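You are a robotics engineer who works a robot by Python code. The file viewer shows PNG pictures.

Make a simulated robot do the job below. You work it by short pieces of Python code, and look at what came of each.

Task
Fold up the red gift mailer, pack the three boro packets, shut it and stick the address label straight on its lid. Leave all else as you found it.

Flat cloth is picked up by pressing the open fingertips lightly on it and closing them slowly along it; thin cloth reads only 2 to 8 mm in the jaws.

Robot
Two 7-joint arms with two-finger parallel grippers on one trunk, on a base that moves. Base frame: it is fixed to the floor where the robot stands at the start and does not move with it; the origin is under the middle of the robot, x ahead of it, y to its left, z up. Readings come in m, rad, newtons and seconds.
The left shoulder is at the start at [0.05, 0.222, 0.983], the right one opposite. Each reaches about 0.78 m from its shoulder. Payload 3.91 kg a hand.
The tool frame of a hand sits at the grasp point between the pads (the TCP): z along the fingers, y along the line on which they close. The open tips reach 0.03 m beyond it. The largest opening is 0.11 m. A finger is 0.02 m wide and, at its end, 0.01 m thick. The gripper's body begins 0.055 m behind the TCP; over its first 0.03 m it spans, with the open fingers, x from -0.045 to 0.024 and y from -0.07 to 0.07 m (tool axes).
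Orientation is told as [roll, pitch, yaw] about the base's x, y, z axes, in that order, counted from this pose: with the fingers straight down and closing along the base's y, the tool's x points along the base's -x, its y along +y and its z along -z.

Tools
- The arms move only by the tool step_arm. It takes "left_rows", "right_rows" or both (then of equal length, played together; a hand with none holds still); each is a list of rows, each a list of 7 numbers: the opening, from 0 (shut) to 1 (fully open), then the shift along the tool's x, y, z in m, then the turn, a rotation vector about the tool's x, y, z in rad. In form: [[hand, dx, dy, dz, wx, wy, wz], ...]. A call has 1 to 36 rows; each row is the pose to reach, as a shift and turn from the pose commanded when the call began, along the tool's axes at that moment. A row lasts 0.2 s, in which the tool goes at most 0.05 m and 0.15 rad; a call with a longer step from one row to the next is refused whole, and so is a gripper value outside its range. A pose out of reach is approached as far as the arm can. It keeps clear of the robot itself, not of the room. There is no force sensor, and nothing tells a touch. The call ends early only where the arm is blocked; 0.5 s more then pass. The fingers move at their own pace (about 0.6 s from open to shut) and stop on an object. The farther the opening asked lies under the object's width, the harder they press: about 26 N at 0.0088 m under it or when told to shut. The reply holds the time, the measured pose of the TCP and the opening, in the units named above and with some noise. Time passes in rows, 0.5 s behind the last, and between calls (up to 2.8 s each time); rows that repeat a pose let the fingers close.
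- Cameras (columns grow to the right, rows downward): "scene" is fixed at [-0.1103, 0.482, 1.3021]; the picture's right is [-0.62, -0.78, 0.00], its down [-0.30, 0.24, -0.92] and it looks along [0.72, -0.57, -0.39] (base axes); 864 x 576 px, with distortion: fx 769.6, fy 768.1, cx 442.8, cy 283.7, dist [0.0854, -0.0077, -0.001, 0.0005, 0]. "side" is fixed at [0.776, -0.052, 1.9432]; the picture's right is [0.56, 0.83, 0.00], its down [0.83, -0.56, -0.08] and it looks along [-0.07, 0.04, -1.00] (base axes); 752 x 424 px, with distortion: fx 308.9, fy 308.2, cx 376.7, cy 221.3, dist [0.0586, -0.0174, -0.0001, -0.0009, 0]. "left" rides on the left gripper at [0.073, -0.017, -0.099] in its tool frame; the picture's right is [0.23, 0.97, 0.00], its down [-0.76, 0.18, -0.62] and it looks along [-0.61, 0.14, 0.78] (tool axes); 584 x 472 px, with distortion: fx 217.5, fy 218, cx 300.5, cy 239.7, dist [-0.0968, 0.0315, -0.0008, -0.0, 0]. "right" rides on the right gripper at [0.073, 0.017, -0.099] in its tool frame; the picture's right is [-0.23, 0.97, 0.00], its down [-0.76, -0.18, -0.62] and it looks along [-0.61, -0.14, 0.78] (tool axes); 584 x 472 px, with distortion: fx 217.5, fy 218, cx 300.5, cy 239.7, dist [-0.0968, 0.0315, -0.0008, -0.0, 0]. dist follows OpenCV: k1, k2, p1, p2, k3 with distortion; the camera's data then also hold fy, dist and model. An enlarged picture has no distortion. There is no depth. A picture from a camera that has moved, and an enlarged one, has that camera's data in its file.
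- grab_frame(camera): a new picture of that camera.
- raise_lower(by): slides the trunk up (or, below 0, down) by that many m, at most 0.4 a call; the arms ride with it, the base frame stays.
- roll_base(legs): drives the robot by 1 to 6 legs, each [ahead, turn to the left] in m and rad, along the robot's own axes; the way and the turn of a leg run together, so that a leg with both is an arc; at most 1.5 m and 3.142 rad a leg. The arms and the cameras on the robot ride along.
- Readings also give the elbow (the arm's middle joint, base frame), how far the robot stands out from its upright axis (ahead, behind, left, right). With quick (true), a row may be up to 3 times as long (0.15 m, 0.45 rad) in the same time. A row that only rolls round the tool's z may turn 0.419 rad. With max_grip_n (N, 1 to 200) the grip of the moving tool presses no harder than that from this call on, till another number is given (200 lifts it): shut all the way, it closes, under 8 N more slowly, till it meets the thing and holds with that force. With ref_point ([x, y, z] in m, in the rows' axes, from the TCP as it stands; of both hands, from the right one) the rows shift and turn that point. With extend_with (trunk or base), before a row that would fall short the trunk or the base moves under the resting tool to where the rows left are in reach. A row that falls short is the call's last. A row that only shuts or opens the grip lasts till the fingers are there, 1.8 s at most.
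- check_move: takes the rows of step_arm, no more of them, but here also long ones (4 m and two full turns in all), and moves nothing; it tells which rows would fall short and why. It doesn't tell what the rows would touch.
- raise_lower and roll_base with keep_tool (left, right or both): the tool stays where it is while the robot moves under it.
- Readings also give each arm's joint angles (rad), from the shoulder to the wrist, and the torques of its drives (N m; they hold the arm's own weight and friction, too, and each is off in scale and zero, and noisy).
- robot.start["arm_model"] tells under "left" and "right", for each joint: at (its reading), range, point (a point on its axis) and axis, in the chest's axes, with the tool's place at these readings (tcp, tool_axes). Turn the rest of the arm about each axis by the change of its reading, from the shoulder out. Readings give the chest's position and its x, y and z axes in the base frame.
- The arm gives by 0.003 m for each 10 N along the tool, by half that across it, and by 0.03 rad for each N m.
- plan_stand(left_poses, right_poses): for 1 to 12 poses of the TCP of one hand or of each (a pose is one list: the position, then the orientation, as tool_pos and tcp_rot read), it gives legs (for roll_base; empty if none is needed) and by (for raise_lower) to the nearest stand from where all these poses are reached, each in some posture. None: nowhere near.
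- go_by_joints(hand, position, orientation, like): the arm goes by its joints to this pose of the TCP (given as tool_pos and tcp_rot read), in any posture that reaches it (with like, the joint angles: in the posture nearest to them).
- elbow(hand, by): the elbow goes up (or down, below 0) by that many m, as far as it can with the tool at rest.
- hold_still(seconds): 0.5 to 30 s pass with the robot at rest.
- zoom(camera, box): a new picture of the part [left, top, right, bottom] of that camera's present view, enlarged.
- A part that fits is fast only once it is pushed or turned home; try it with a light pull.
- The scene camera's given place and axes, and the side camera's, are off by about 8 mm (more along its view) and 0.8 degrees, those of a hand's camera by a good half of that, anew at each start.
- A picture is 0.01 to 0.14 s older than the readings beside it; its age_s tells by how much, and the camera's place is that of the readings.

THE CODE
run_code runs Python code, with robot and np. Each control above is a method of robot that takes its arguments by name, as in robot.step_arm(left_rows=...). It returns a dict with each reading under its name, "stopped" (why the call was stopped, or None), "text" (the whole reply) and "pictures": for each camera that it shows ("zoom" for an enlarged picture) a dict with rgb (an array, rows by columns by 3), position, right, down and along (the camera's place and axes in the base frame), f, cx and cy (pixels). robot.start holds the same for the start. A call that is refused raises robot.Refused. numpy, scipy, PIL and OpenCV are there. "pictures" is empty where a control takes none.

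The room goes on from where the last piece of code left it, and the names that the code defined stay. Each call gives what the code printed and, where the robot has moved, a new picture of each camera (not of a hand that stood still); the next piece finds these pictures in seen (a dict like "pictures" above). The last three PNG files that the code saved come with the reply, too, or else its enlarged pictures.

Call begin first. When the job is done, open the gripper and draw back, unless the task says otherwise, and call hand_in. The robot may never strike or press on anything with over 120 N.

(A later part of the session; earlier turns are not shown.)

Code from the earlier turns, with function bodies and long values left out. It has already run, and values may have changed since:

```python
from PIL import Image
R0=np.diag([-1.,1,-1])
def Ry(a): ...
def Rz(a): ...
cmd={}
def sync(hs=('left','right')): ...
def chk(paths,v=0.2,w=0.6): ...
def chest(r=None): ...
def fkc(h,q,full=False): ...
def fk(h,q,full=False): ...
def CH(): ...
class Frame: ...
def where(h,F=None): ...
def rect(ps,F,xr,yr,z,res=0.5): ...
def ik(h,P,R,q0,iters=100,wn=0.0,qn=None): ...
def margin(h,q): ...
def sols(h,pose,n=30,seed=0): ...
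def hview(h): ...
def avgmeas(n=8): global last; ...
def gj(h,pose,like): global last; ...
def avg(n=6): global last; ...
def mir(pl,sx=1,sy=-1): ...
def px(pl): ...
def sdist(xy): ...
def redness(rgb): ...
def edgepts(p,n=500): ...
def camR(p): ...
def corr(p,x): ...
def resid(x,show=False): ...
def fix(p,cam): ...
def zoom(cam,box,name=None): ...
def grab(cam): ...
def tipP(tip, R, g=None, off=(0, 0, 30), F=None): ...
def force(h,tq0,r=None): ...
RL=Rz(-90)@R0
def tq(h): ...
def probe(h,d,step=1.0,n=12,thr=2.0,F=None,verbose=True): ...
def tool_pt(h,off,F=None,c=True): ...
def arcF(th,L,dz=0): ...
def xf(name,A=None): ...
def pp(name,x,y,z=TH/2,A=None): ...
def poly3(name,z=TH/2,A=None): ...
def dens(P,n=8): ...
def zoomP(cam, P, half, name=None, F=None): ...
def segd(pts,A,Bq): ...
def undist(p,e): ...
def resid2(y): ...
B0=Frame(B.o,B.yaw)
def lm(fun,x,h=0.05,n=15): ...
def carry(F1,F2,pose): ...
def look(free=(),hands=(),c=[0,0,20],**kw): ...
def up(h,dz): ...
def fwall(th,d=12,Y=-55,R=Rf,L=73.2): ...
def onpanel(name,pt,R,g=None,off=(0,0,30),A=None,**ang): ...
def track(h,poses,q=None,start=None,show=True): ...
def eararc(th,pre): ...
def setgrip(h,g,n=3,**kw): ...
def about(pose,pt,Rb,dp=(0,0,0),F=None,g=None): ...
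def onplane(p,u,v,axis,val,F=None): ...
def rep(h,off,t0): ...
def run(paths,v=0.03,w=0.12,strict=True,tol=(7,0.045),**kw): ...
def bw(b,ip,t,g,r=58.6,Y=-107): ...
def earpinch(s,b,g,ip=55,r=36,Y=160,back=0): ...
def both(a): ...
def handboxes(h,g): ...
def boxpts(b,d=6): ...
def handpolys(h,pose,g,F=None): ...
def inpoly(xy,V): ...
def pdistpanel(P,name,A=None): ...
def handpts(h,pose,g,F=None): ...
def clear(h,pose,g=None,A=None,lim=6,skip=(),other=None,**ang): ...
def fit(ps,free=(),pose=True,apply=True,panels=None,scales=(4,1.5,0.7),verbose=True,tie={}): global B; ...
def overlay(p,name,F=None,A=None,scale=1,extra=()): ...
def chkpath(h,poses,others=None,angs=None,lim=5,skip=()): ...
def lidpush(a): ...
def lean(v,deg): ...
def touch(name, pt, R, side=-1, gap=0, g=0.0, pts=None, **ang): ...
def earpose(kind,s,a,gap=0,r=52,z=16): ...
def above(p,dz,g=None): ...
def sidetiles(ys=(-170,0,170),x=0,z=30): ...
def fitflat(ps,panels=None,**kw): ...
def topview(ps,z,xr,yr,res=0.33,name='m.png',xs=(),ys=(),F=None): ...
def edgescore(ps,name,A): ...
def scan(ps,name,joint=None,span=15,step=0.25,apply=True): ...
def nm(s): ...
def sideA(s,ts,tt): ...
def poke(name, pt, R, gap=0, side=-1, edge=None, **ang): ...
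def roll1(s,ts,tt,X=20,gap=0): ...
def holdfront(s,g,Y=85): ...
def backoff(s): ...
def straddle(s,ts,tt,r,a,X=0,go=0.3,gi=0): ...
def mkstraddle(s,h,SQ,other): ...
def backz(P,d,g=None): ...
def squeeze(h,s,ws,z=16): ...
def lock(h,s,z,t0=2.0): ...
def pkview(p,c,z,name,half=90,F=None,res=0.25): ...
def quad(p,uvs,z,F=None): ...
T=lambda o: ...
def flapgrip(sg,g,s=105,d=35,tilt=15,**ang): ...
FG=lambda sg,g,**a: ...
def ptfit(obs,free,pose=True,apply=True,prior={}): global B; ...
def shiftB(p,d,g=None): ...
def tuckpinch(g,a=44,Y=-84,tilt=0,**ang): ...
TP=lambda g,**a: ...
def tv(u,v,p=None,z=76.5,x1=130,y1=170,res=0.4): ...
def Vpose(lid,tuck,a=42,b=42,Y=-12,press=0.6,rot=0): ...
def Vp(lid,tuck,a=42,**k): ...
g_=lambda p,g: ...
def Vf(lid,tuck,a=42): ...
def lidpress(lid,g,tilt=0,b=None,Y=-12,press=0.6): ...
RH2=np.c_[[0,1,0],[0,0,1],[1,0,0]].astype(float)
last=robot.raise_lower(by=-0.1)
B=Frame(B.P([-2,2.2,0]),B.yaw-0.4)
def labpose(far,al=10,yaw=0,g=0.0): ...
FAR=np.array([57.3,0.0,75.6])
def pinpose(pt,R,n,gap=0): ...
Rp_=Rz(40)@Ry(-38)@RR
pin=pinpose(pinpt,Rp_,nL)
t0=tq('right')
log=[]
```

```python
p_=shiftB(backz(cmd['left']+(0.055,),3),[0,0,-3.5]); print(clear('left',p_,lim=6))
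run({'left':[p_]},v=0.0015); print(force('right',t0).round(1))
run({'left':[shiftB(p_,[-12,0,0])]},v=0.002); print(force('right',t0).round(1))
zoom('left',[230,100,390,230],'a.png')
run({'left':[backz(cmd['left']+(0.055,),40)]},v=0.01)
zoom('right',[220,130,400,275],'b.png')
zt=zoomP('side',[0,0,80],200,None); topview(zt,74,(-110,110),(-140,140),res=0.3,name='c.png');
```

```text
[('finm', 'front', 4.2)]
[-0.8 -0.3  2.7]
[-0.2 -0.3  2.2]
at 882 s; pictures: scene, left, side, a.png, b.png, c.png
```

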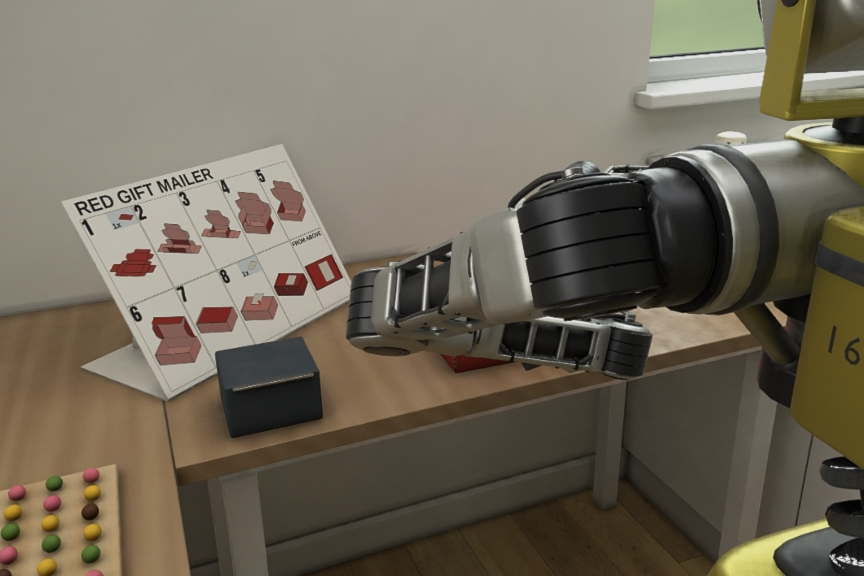

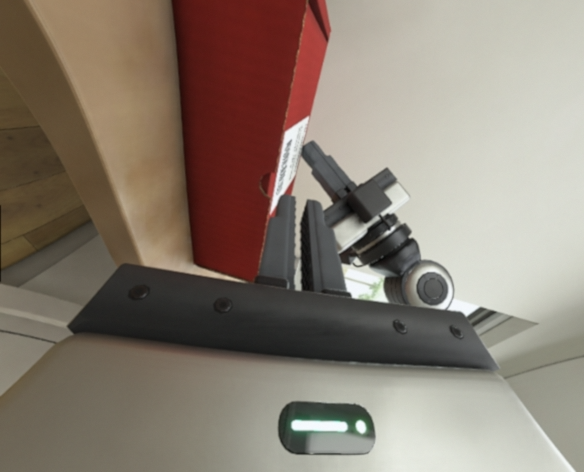

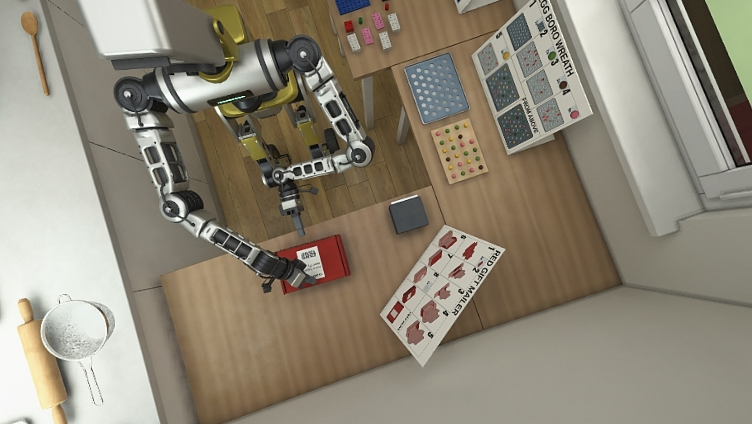

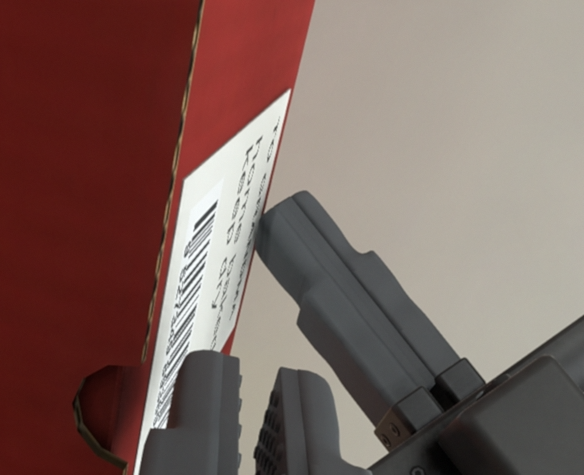

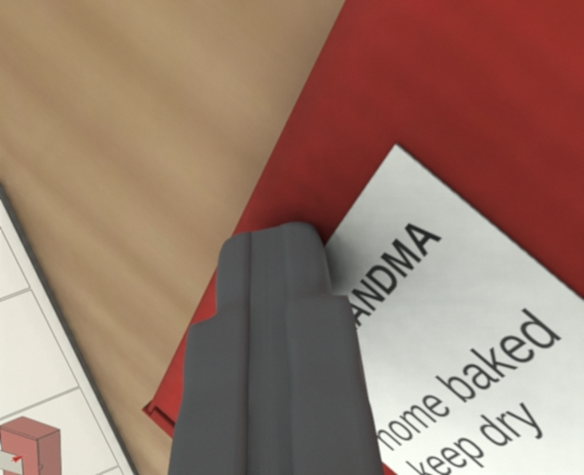

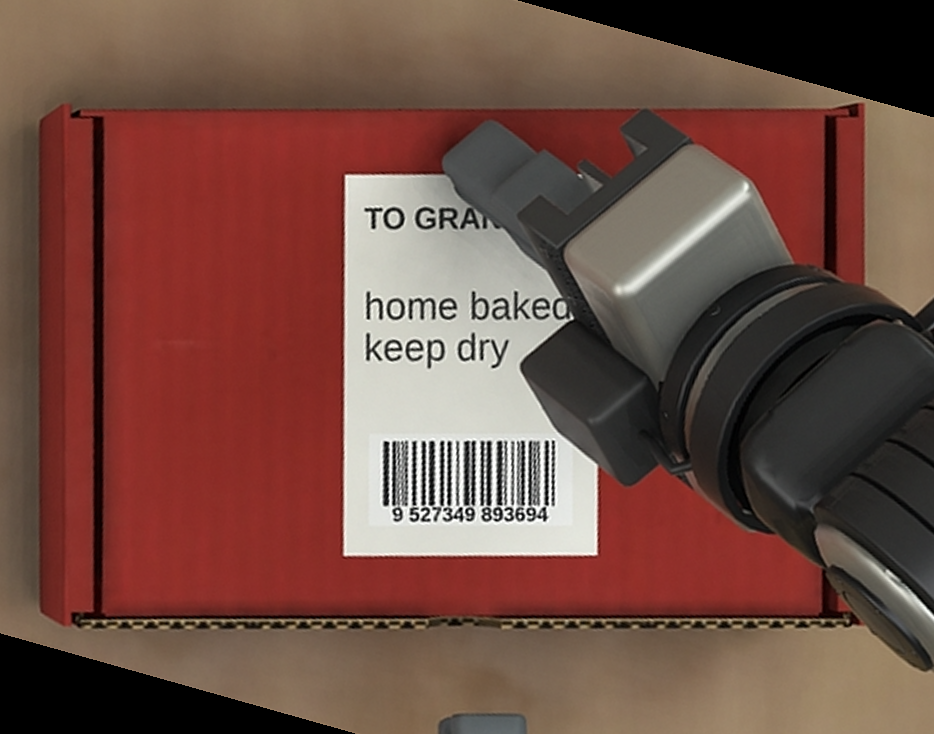

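```python
def pressto(h,F,t0,step=0.6,n=14):
    for i in range(n):
        run({h:[up(h,-step)]}); f=force(h,t0)
        if f[2]>F: break
    return f
print(pressto('right',7,t0).round(1)); last=robot.hold_still(seconds=1.5)
run({'right':[up('right',12)]},v=0.004)
pl=[tipP([-150,60,135],RH2,0.055,F=B0),tipP([-150,230,140],RH2,0.055,F=B0),tipP([-200,400,150],Ry(-60)@RL,0.3,F=B0),tipP([-225,405,160],Ry(-30)@RL,0.3,F=B0),tipP([-245,400,170],RL,0.3,F=B0)]
chkpath('left',pl,others=cmd['right']+(0.0,),lim=10); t=chk({'left':pl}); print(t); assert t.startswith('every')
run({'left':pl},v=0.035,w=0.11)
lidz=lambda x: 76.4-(75.5-x)*np.tan(np.radians(2.1))+0.3
pc=pinpose([1.5,0,lidz(1.5)],Rp_,Ry(-2.1)@np.array([0,0,1.]))
run({'right':[above(pc,12)]},v=0.015); run({'right':[above(pc,3)]},v=0.003); t0=tq('right')
print(pressto('right',8,t0).round(1), (B.inv(cmd['right'][0])-B.inv(pc[0])).round(1)); last=robot.hold_still(seconds=1.5)
run({'right':[up('right',12)]},v=0.004); run({'right':[shiftB(cmd['right']+(0.0,),[-40,-130,70])]},v=0.03)
zt=zoomP('side',[0,0,80],200,None); topview(zt,74,(-110,110),(-140,140),res=0.3,name='c.png');
```

```text
[-3.6 -2.2  8.1]
every row is in reach
[-1.9 -1.8  8.5] [ 0.   0.  -3.6]
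at 902 s; pictures: scene, right, left, side, c.png
```

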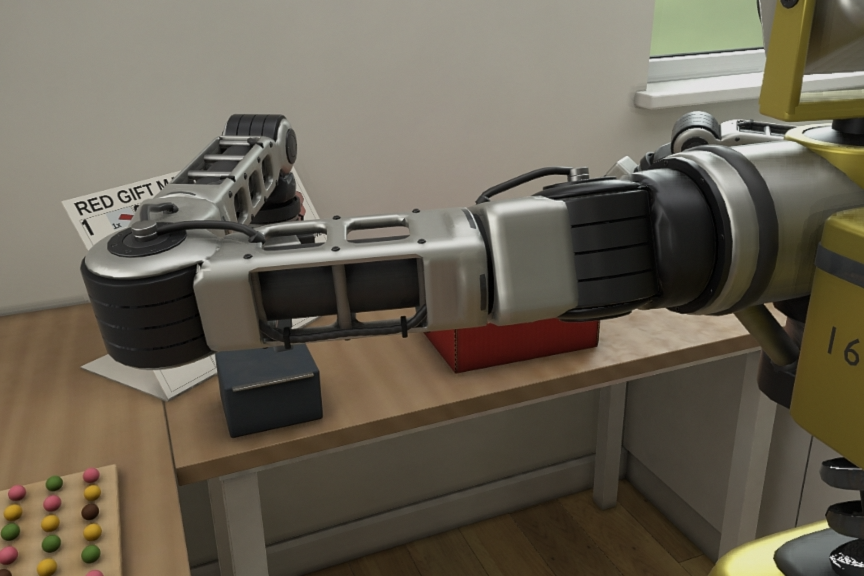

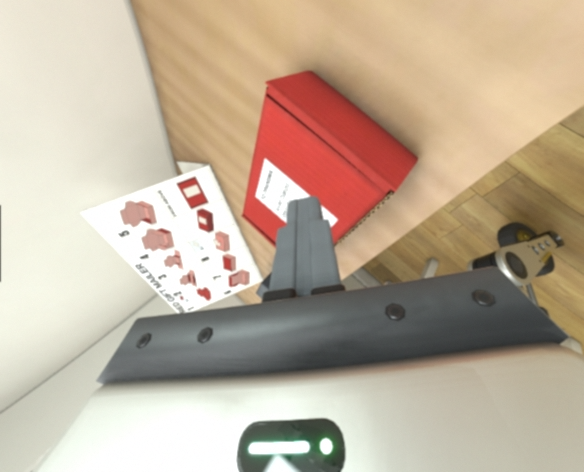

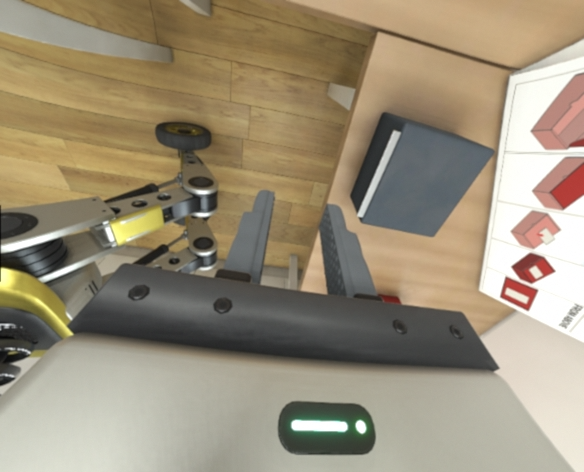

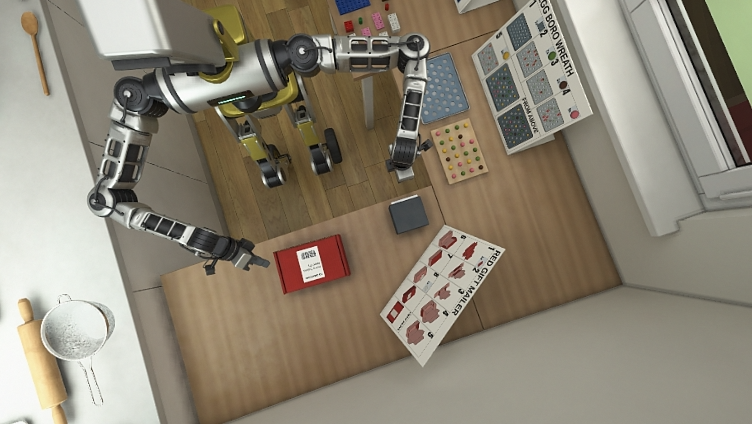

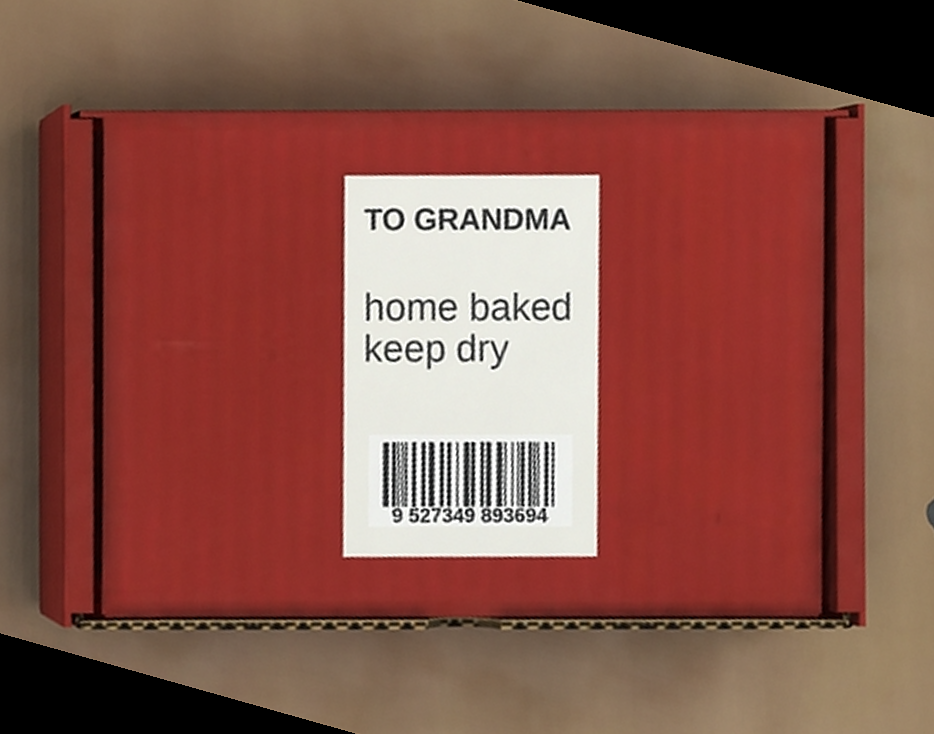

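```python
last=robot.raise_lower(by=0.07); print(last['stopped'])
last=robot.roll_base(legs=[[0.17,0.0]]); print(last['stopped'],B0.inv(last['chest position'])); sync(['left','right'])
Rv=Ry(-2.1)@R0
P=lambda x,y,dz: tipP([x,y,lidz(x)+dz],Rv,0.0)
pr=[B.pose([40,-80,190],Rz(50)@Ry(-10)@R0,0.0),P(1,0,30)]
t=chk({'right':pr+[P(48,28,0),P(-46,28,0),P(-46,-28,0),P(48,-28,0)]}); print(t); assert t.startswith('every')
run({'right':pr},v=0.03,w=0.11)
res=[]
for x,y in ((1,0),(-45,0),(47,0)):
    run({'right':[P(x,y,10)]},v=0.02); run({'right':[P(x,y,2.5)]},v=0.004); t0=tq('right')
    f=pressto('right',9,t0,step=0.8,n=10); dz=B.inv(cmd['right'][0])[2]-B.inv(P(x,y,0)[0])[2]; res.append((x,y,round(dz,1),f.round(1).tolist()))
    last=robot.hold_still(seconds=1.0); run({'right':[P(x,y,10)]},v=0.006)
print(res)
```

```text
None
None [-458.5652   -4.4921  432.9622]
every row is in reach
[(1, 0, np.float64(-4.7), [-0.9, -1.7, 12.4]), (-45, 0, np.float64(-2.3), [-2.8, -1.2, 9.7]), (47, 0, np.float64(-3.9), [-2.8, -0.7, 9.2])]
at 932 s; pictures: scene, right, left, side
```

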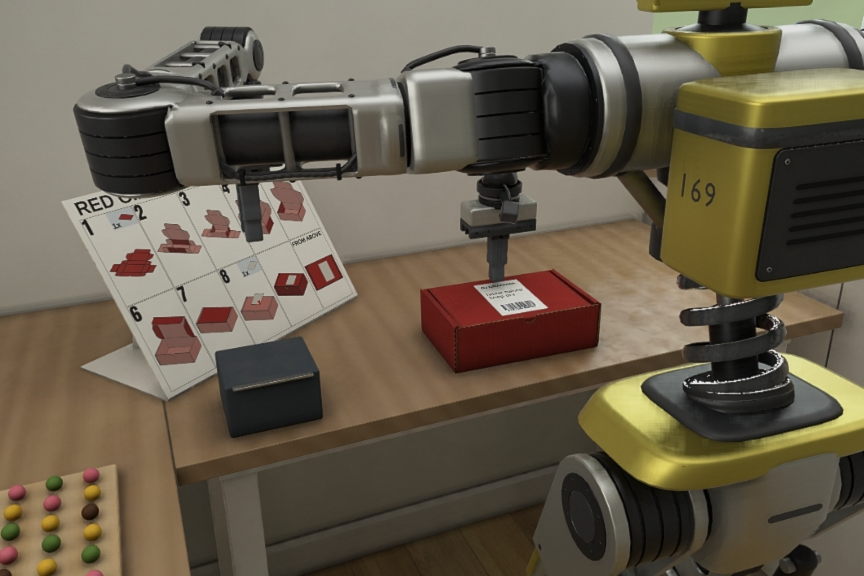

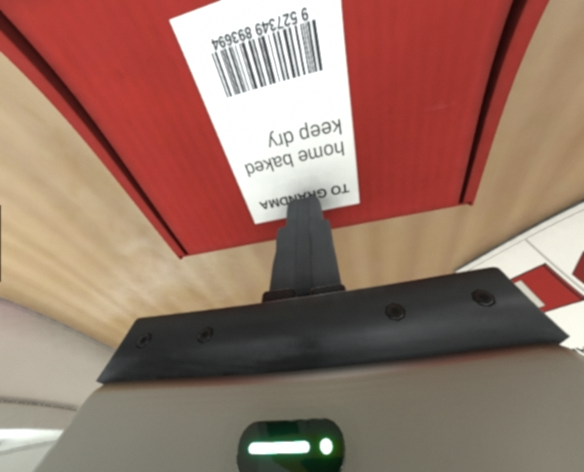

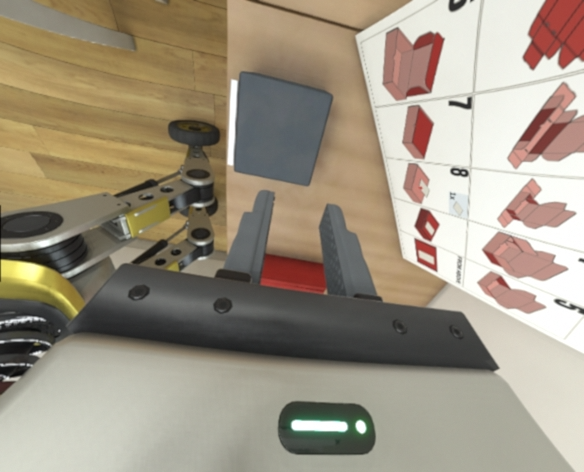

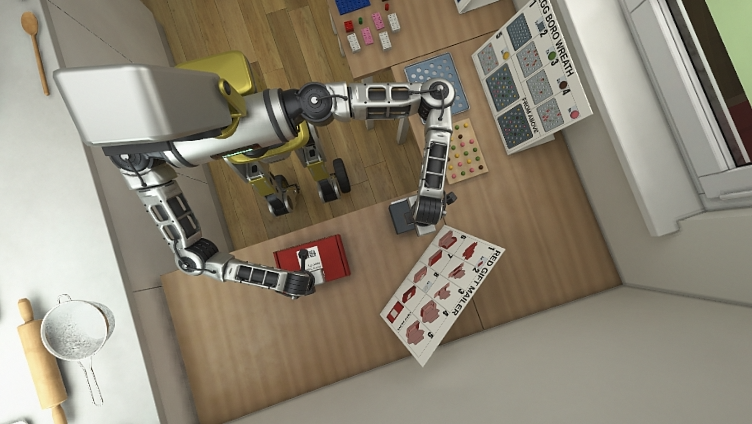

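```python
res=[]
for x,y in ((47,27),(1,27),(-45,27),(-45,-28),(1,-28),(47,-28)):
    run({'right':[P(x,y,8)]},v=0.02); run({'right':[P(x,y,1.5)]},v=0.004); t0=tq('right')
    f=pressto('right',8,t0,step=0.8,n=8); dz=B.inv(cmd['right'][0])[2]-B.inv(P(x,y,0)[0])[2]; res.append((x,y,round(float(dz),1),f.round(1).tolist()))
    last=robot.hold_still(seconds=0.8); run({'right':[P(x,y,8)]},v=0.006)
print(res)
run({'right':[P(0,-9,8)]},v=0.02); run({'right':[P(0,-9,1.5)]},v=0.004); t0=tq('right')
f=pressto('right',4.5,t0,step=0.6,n=8); dz0=float(B.inv(cmd['right'][0])[2]-B.inv(P(0,-9,0)[0])[2]); print(dz0,f.round(1))
run({'right':[P(8,-9,dz0)]},v=0.002); print(force('right',t0).round(1))
run({'right':[P(8,-9,10)]},v=0.006); run({'right':[P(10,-150,90)]},v=0.03)
zt=zoomP('side',[0,0,80],200,None); topview(zt,74,(-110,110),(-140,140),res=0.3,name='c.png');
```

```text
[(47, 27, -4.9, [-1.8, -1.2, 10.4]), (1, 27, -4.9, [-3.7, -0.1, 10.7]), (-45, 27, -4.1, [-0.5, -1.0, 8.1]), (-45, -28, -4.1, [-1.0, -2.4, 8.5]), (1, -28, -3.3, [-3.1, -1.2, 11.0]), (47, -28, -4.1, [-1.7, -2.2, 8.9])]
-2.7000000000002586 [-1.5  1.4  6.7]
[-2.6  0.4  6.1]
at 977 s; pictures: scene, right, side, c.png
```

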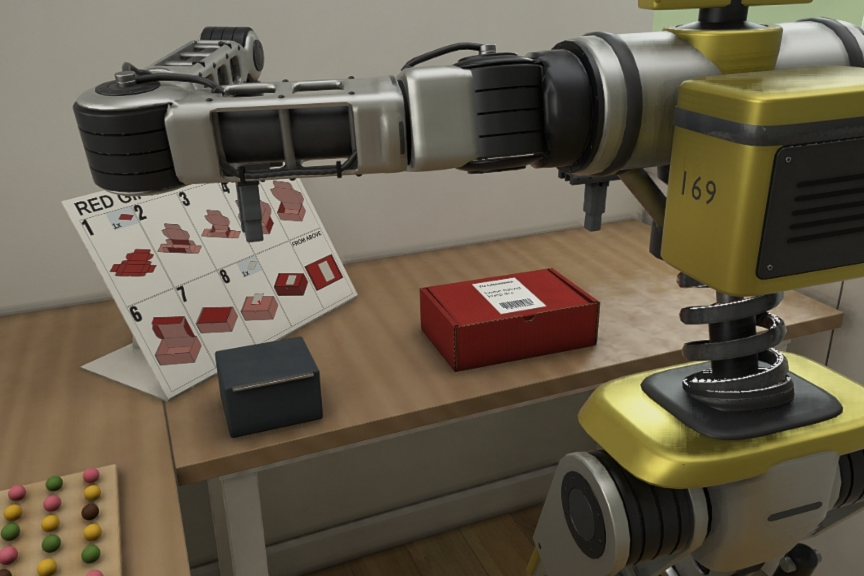

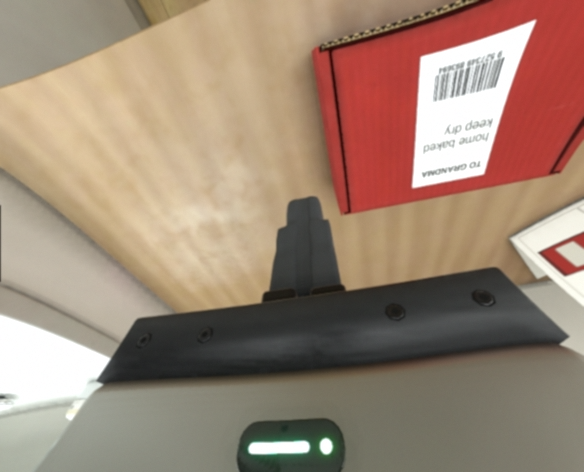

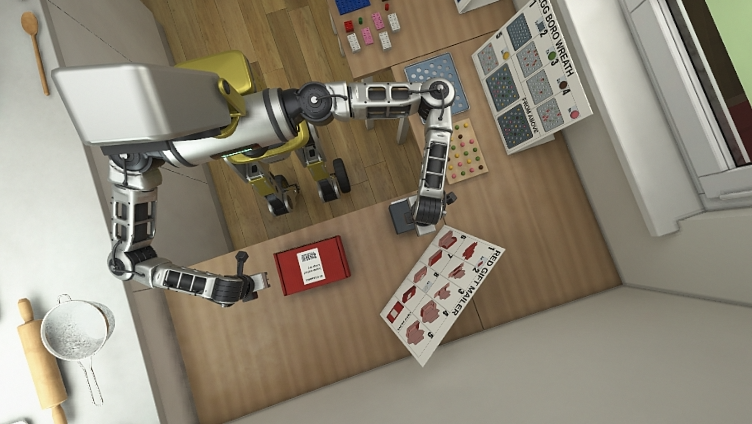

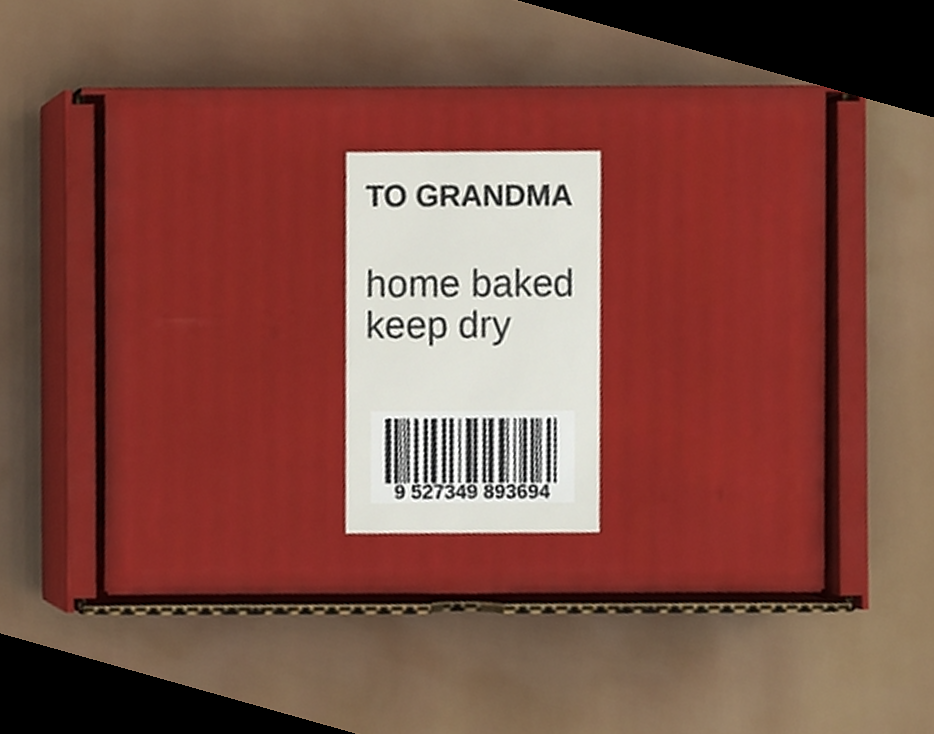

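```python
B=Frame(B.P([6.8,-0.6,0]),B.yaw)
run({'right':[P(-22,-28,30)]},v=0.03)
res=[]
for x,y in ((-22,-28),(-22,-9),(-22,9),(-22,27),(24,27),(24,9),(24,-9),(24,-28)):
    run({'right':[P(x,y,7)]},v=0.02); run({'right':[P(x,y,1.0)]},v=0.004); t0=tq('right')
    f=pressto('right',7,t0,step=1.0,n=6); dz=B.inv(cmd['right'][0])[2]-B.inv(P(x,y,0)[0])[2]; res.append((x,y,round(float(dz),1),round(float(f[2]),1)))
    last=robot.hold_still(seconds=0.6); run({'right':[P(x,y,7)]},v=0.006)
print(res)
run({'right':[P(20,-28,60)]},v=0.02)
pr=[B.pose([20,-10,215],R0,1.0)]; run({'right':pr},v=0.03)
vb=grab('right'); topview(vb,74,(-110,110),(-140,140),res=0.33,name='a.png');
zoomP('scene',[0,0,50],180,'b.png')
```

```text
DEV right [4.3 1.2 5.5] [ 0.    -0.001  0.003]
DEV right [4.8 2.2 4.7] [-0.003 -0.004  0.004]
[(-22, -28, -2.0, 8.0), (-22, -9, -4.0, 9.3), (-22, 9, -3.0, 7.1), (-22, 27, -2.0, 7.4), (24, 27, -4.0, 10.6), (24, 9, -3.0, 8.5), (24, -9, -5.0, 7.0), (24, -28, -3.0, 7.4)]
at 1015 s; pictures: scene, right, side, a.png, b.png
```

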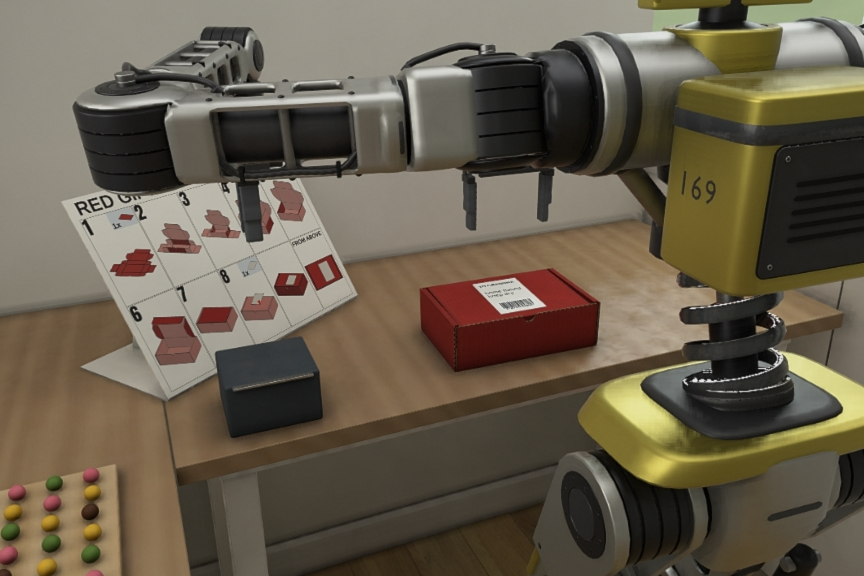

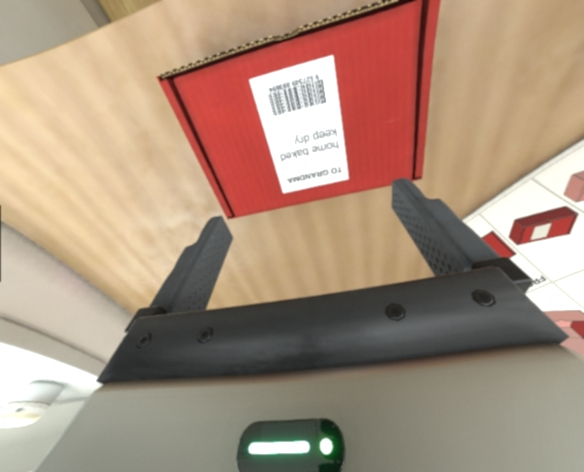

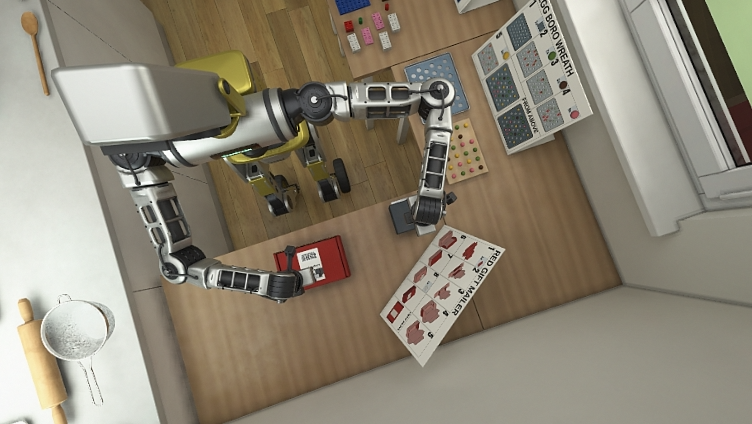

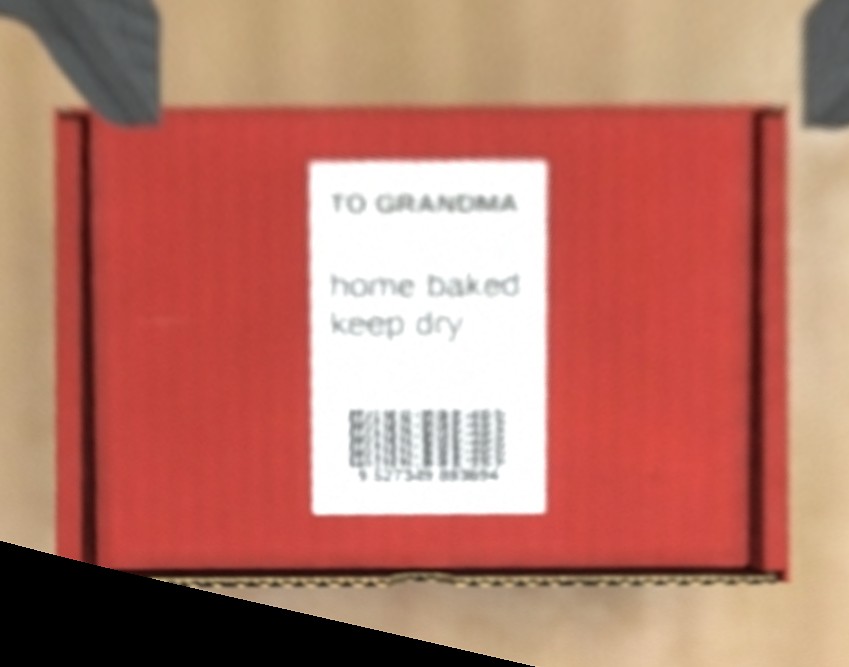

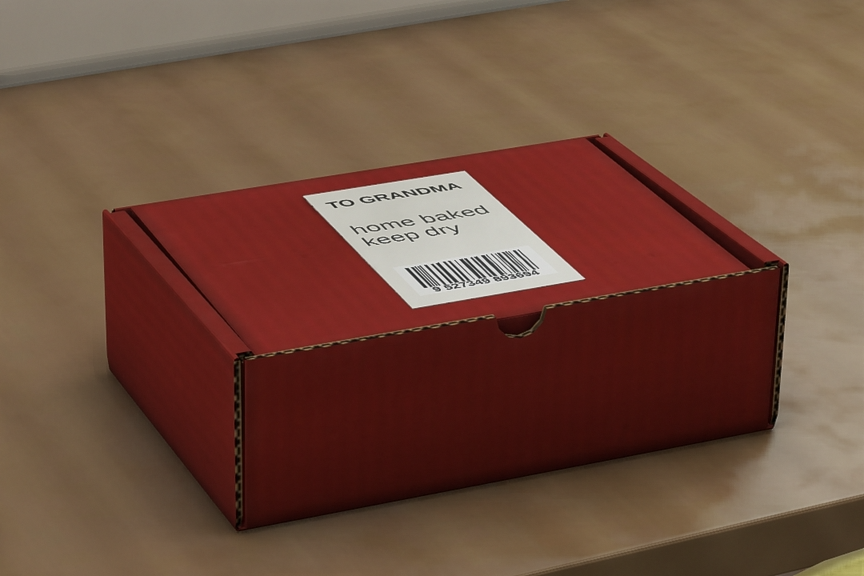

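```python
pr=[B.pose([-20,-230,240],R0,1.0)]; pl=[(cmd['left'][0],cmd['left'][1],1.0)]
print(chk({'right':pr})); run({'right':pr,'left':pl},v=0.04)
zA=zoomP('scene',[0,0,50],180)
last=robot.roll_base(legs=[[-0.22,0.0]]); print(last['stopped']); sync(['left','right'])
last=robot.raise_lower(by=0.04); sync(['left','right'])
last=robot.hold_still(seconds=20); print(last['text'])
s0=robot.start['pictures']['side']['rgb']; s1=grab('side')['rgb']
Image.fromarray(np.concatenate([s0,s1,((s0.astype(int)+s1)//2).astype(np.uint8)],0)).save('a.png')
zt=zoomP('side',[0,0,80],200,None); topview(zt,74,(-110,110),(-140,140),res=0.3,name='b.png');
zoomP('scene',[0,0,50],180,'c.png')
```

```text
every row is in reach
DEV right [7.1 0.4 0.9] [0.005 0.002 0.004]
None
time: 1040.8
left_tool_pos: [0.563, 0.1639, 1.0495]
left_tcp_rot: [-0.001, 0.003, -1.887]
left_width: 0.1101
left_joint angles: [1.361, 1.41, -1.237, 1.866, 1.576, -1.705, -1.117]
left_joint torques: [7.59, 1.82, 5.98, 0.46, -0.08, 0.01, -0.03]
left_elbow: [0.3454, 0.3454, 1.2011]
right_tool_pos: [0.4078, -0.4326, 1.0189]
right_tcp_rot: [0.004, 0.001, -0.326]
right_width: 0.1096
right_joint angles: [1.274, 0.859, -1.197, 1.909, 1.44, -1.768, 1.009]
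right_joint torques: [9.9, 0.7, 5.52, 0.89, 0.04, 0.06, 0.02]
right_elbow: [0.1779, -0.5946, 1.1555]
trunk travel left (down, up): [-0.453, 0.029]
robot x, y, heading: [0.076, -0.1028, -0.32]
stands out: [0.468, 0.293, 0.574, 0.504]
chest position: [0.0729, -0.1036, 1.2092]
chest axes: [[0.9496, -0.3134, 0.0], [0.3134, 0.9496, 0.0], [0.0, 0.0, 1.0]]
at 1041 s; pictures: scene, right, left, side, a.png, b.png, c.png
```

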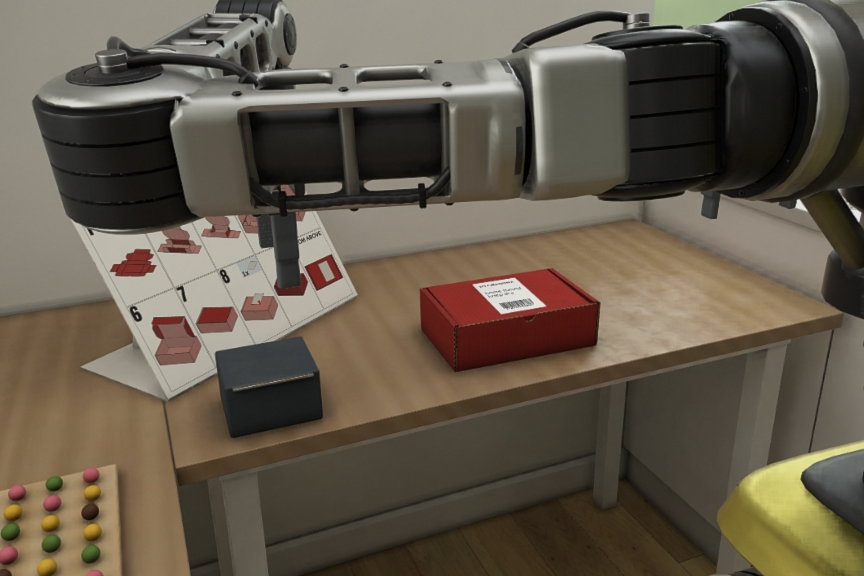

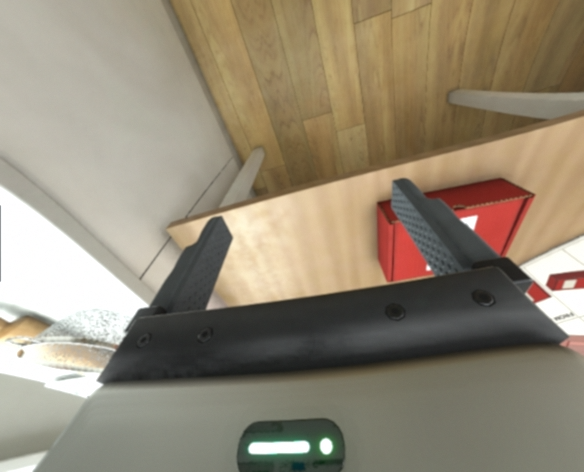

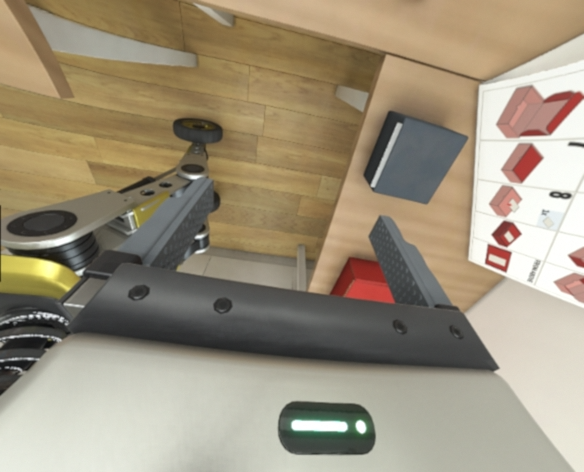

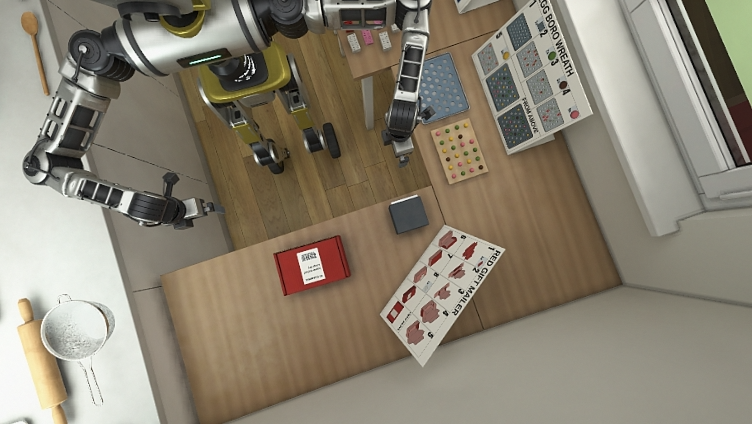

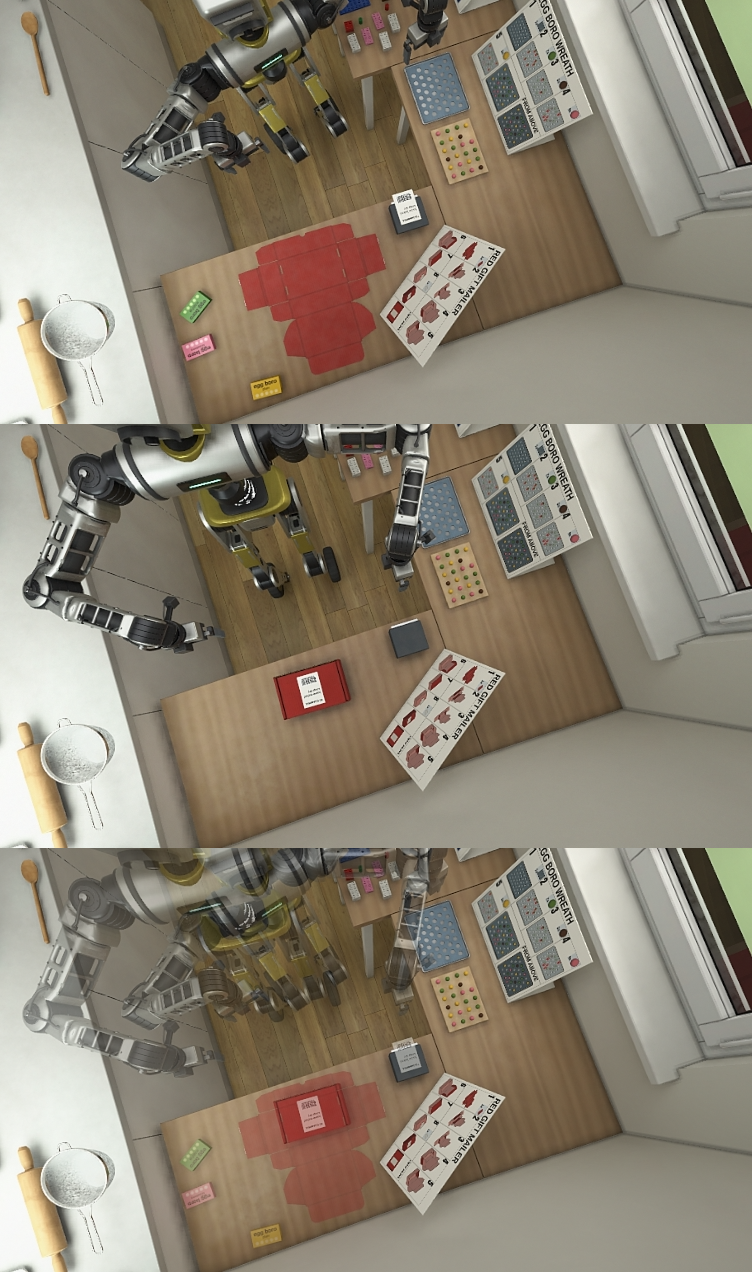

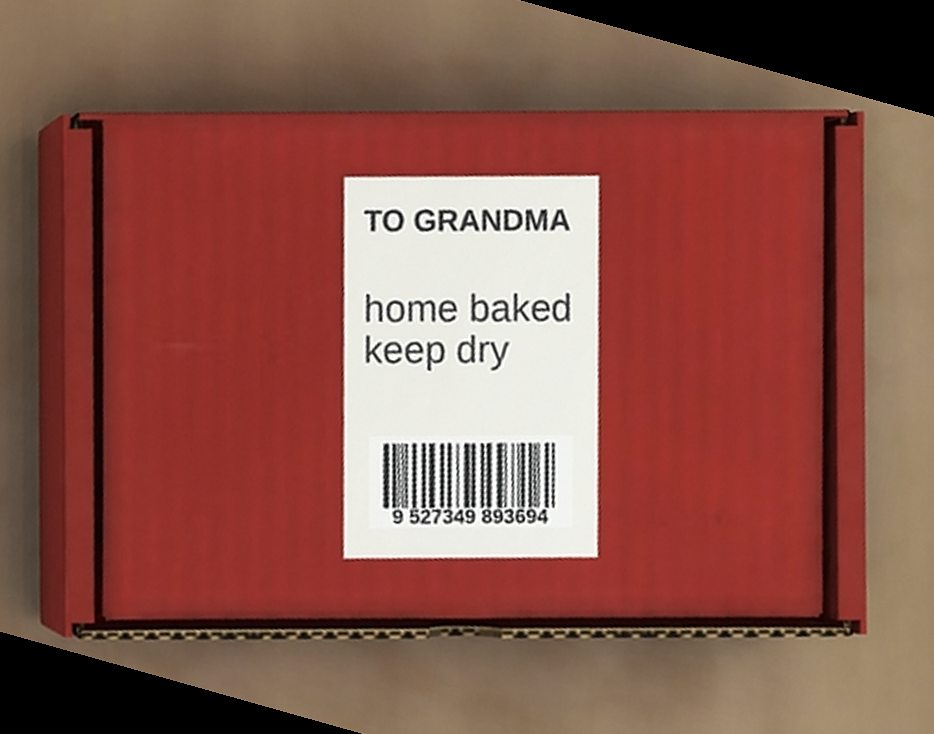

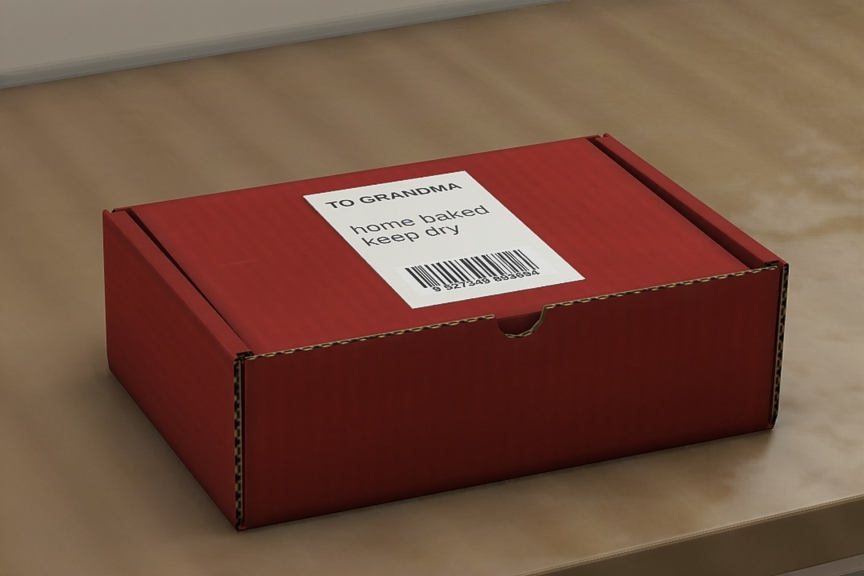

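Request:
hand_in()

```text
Handed in.
```

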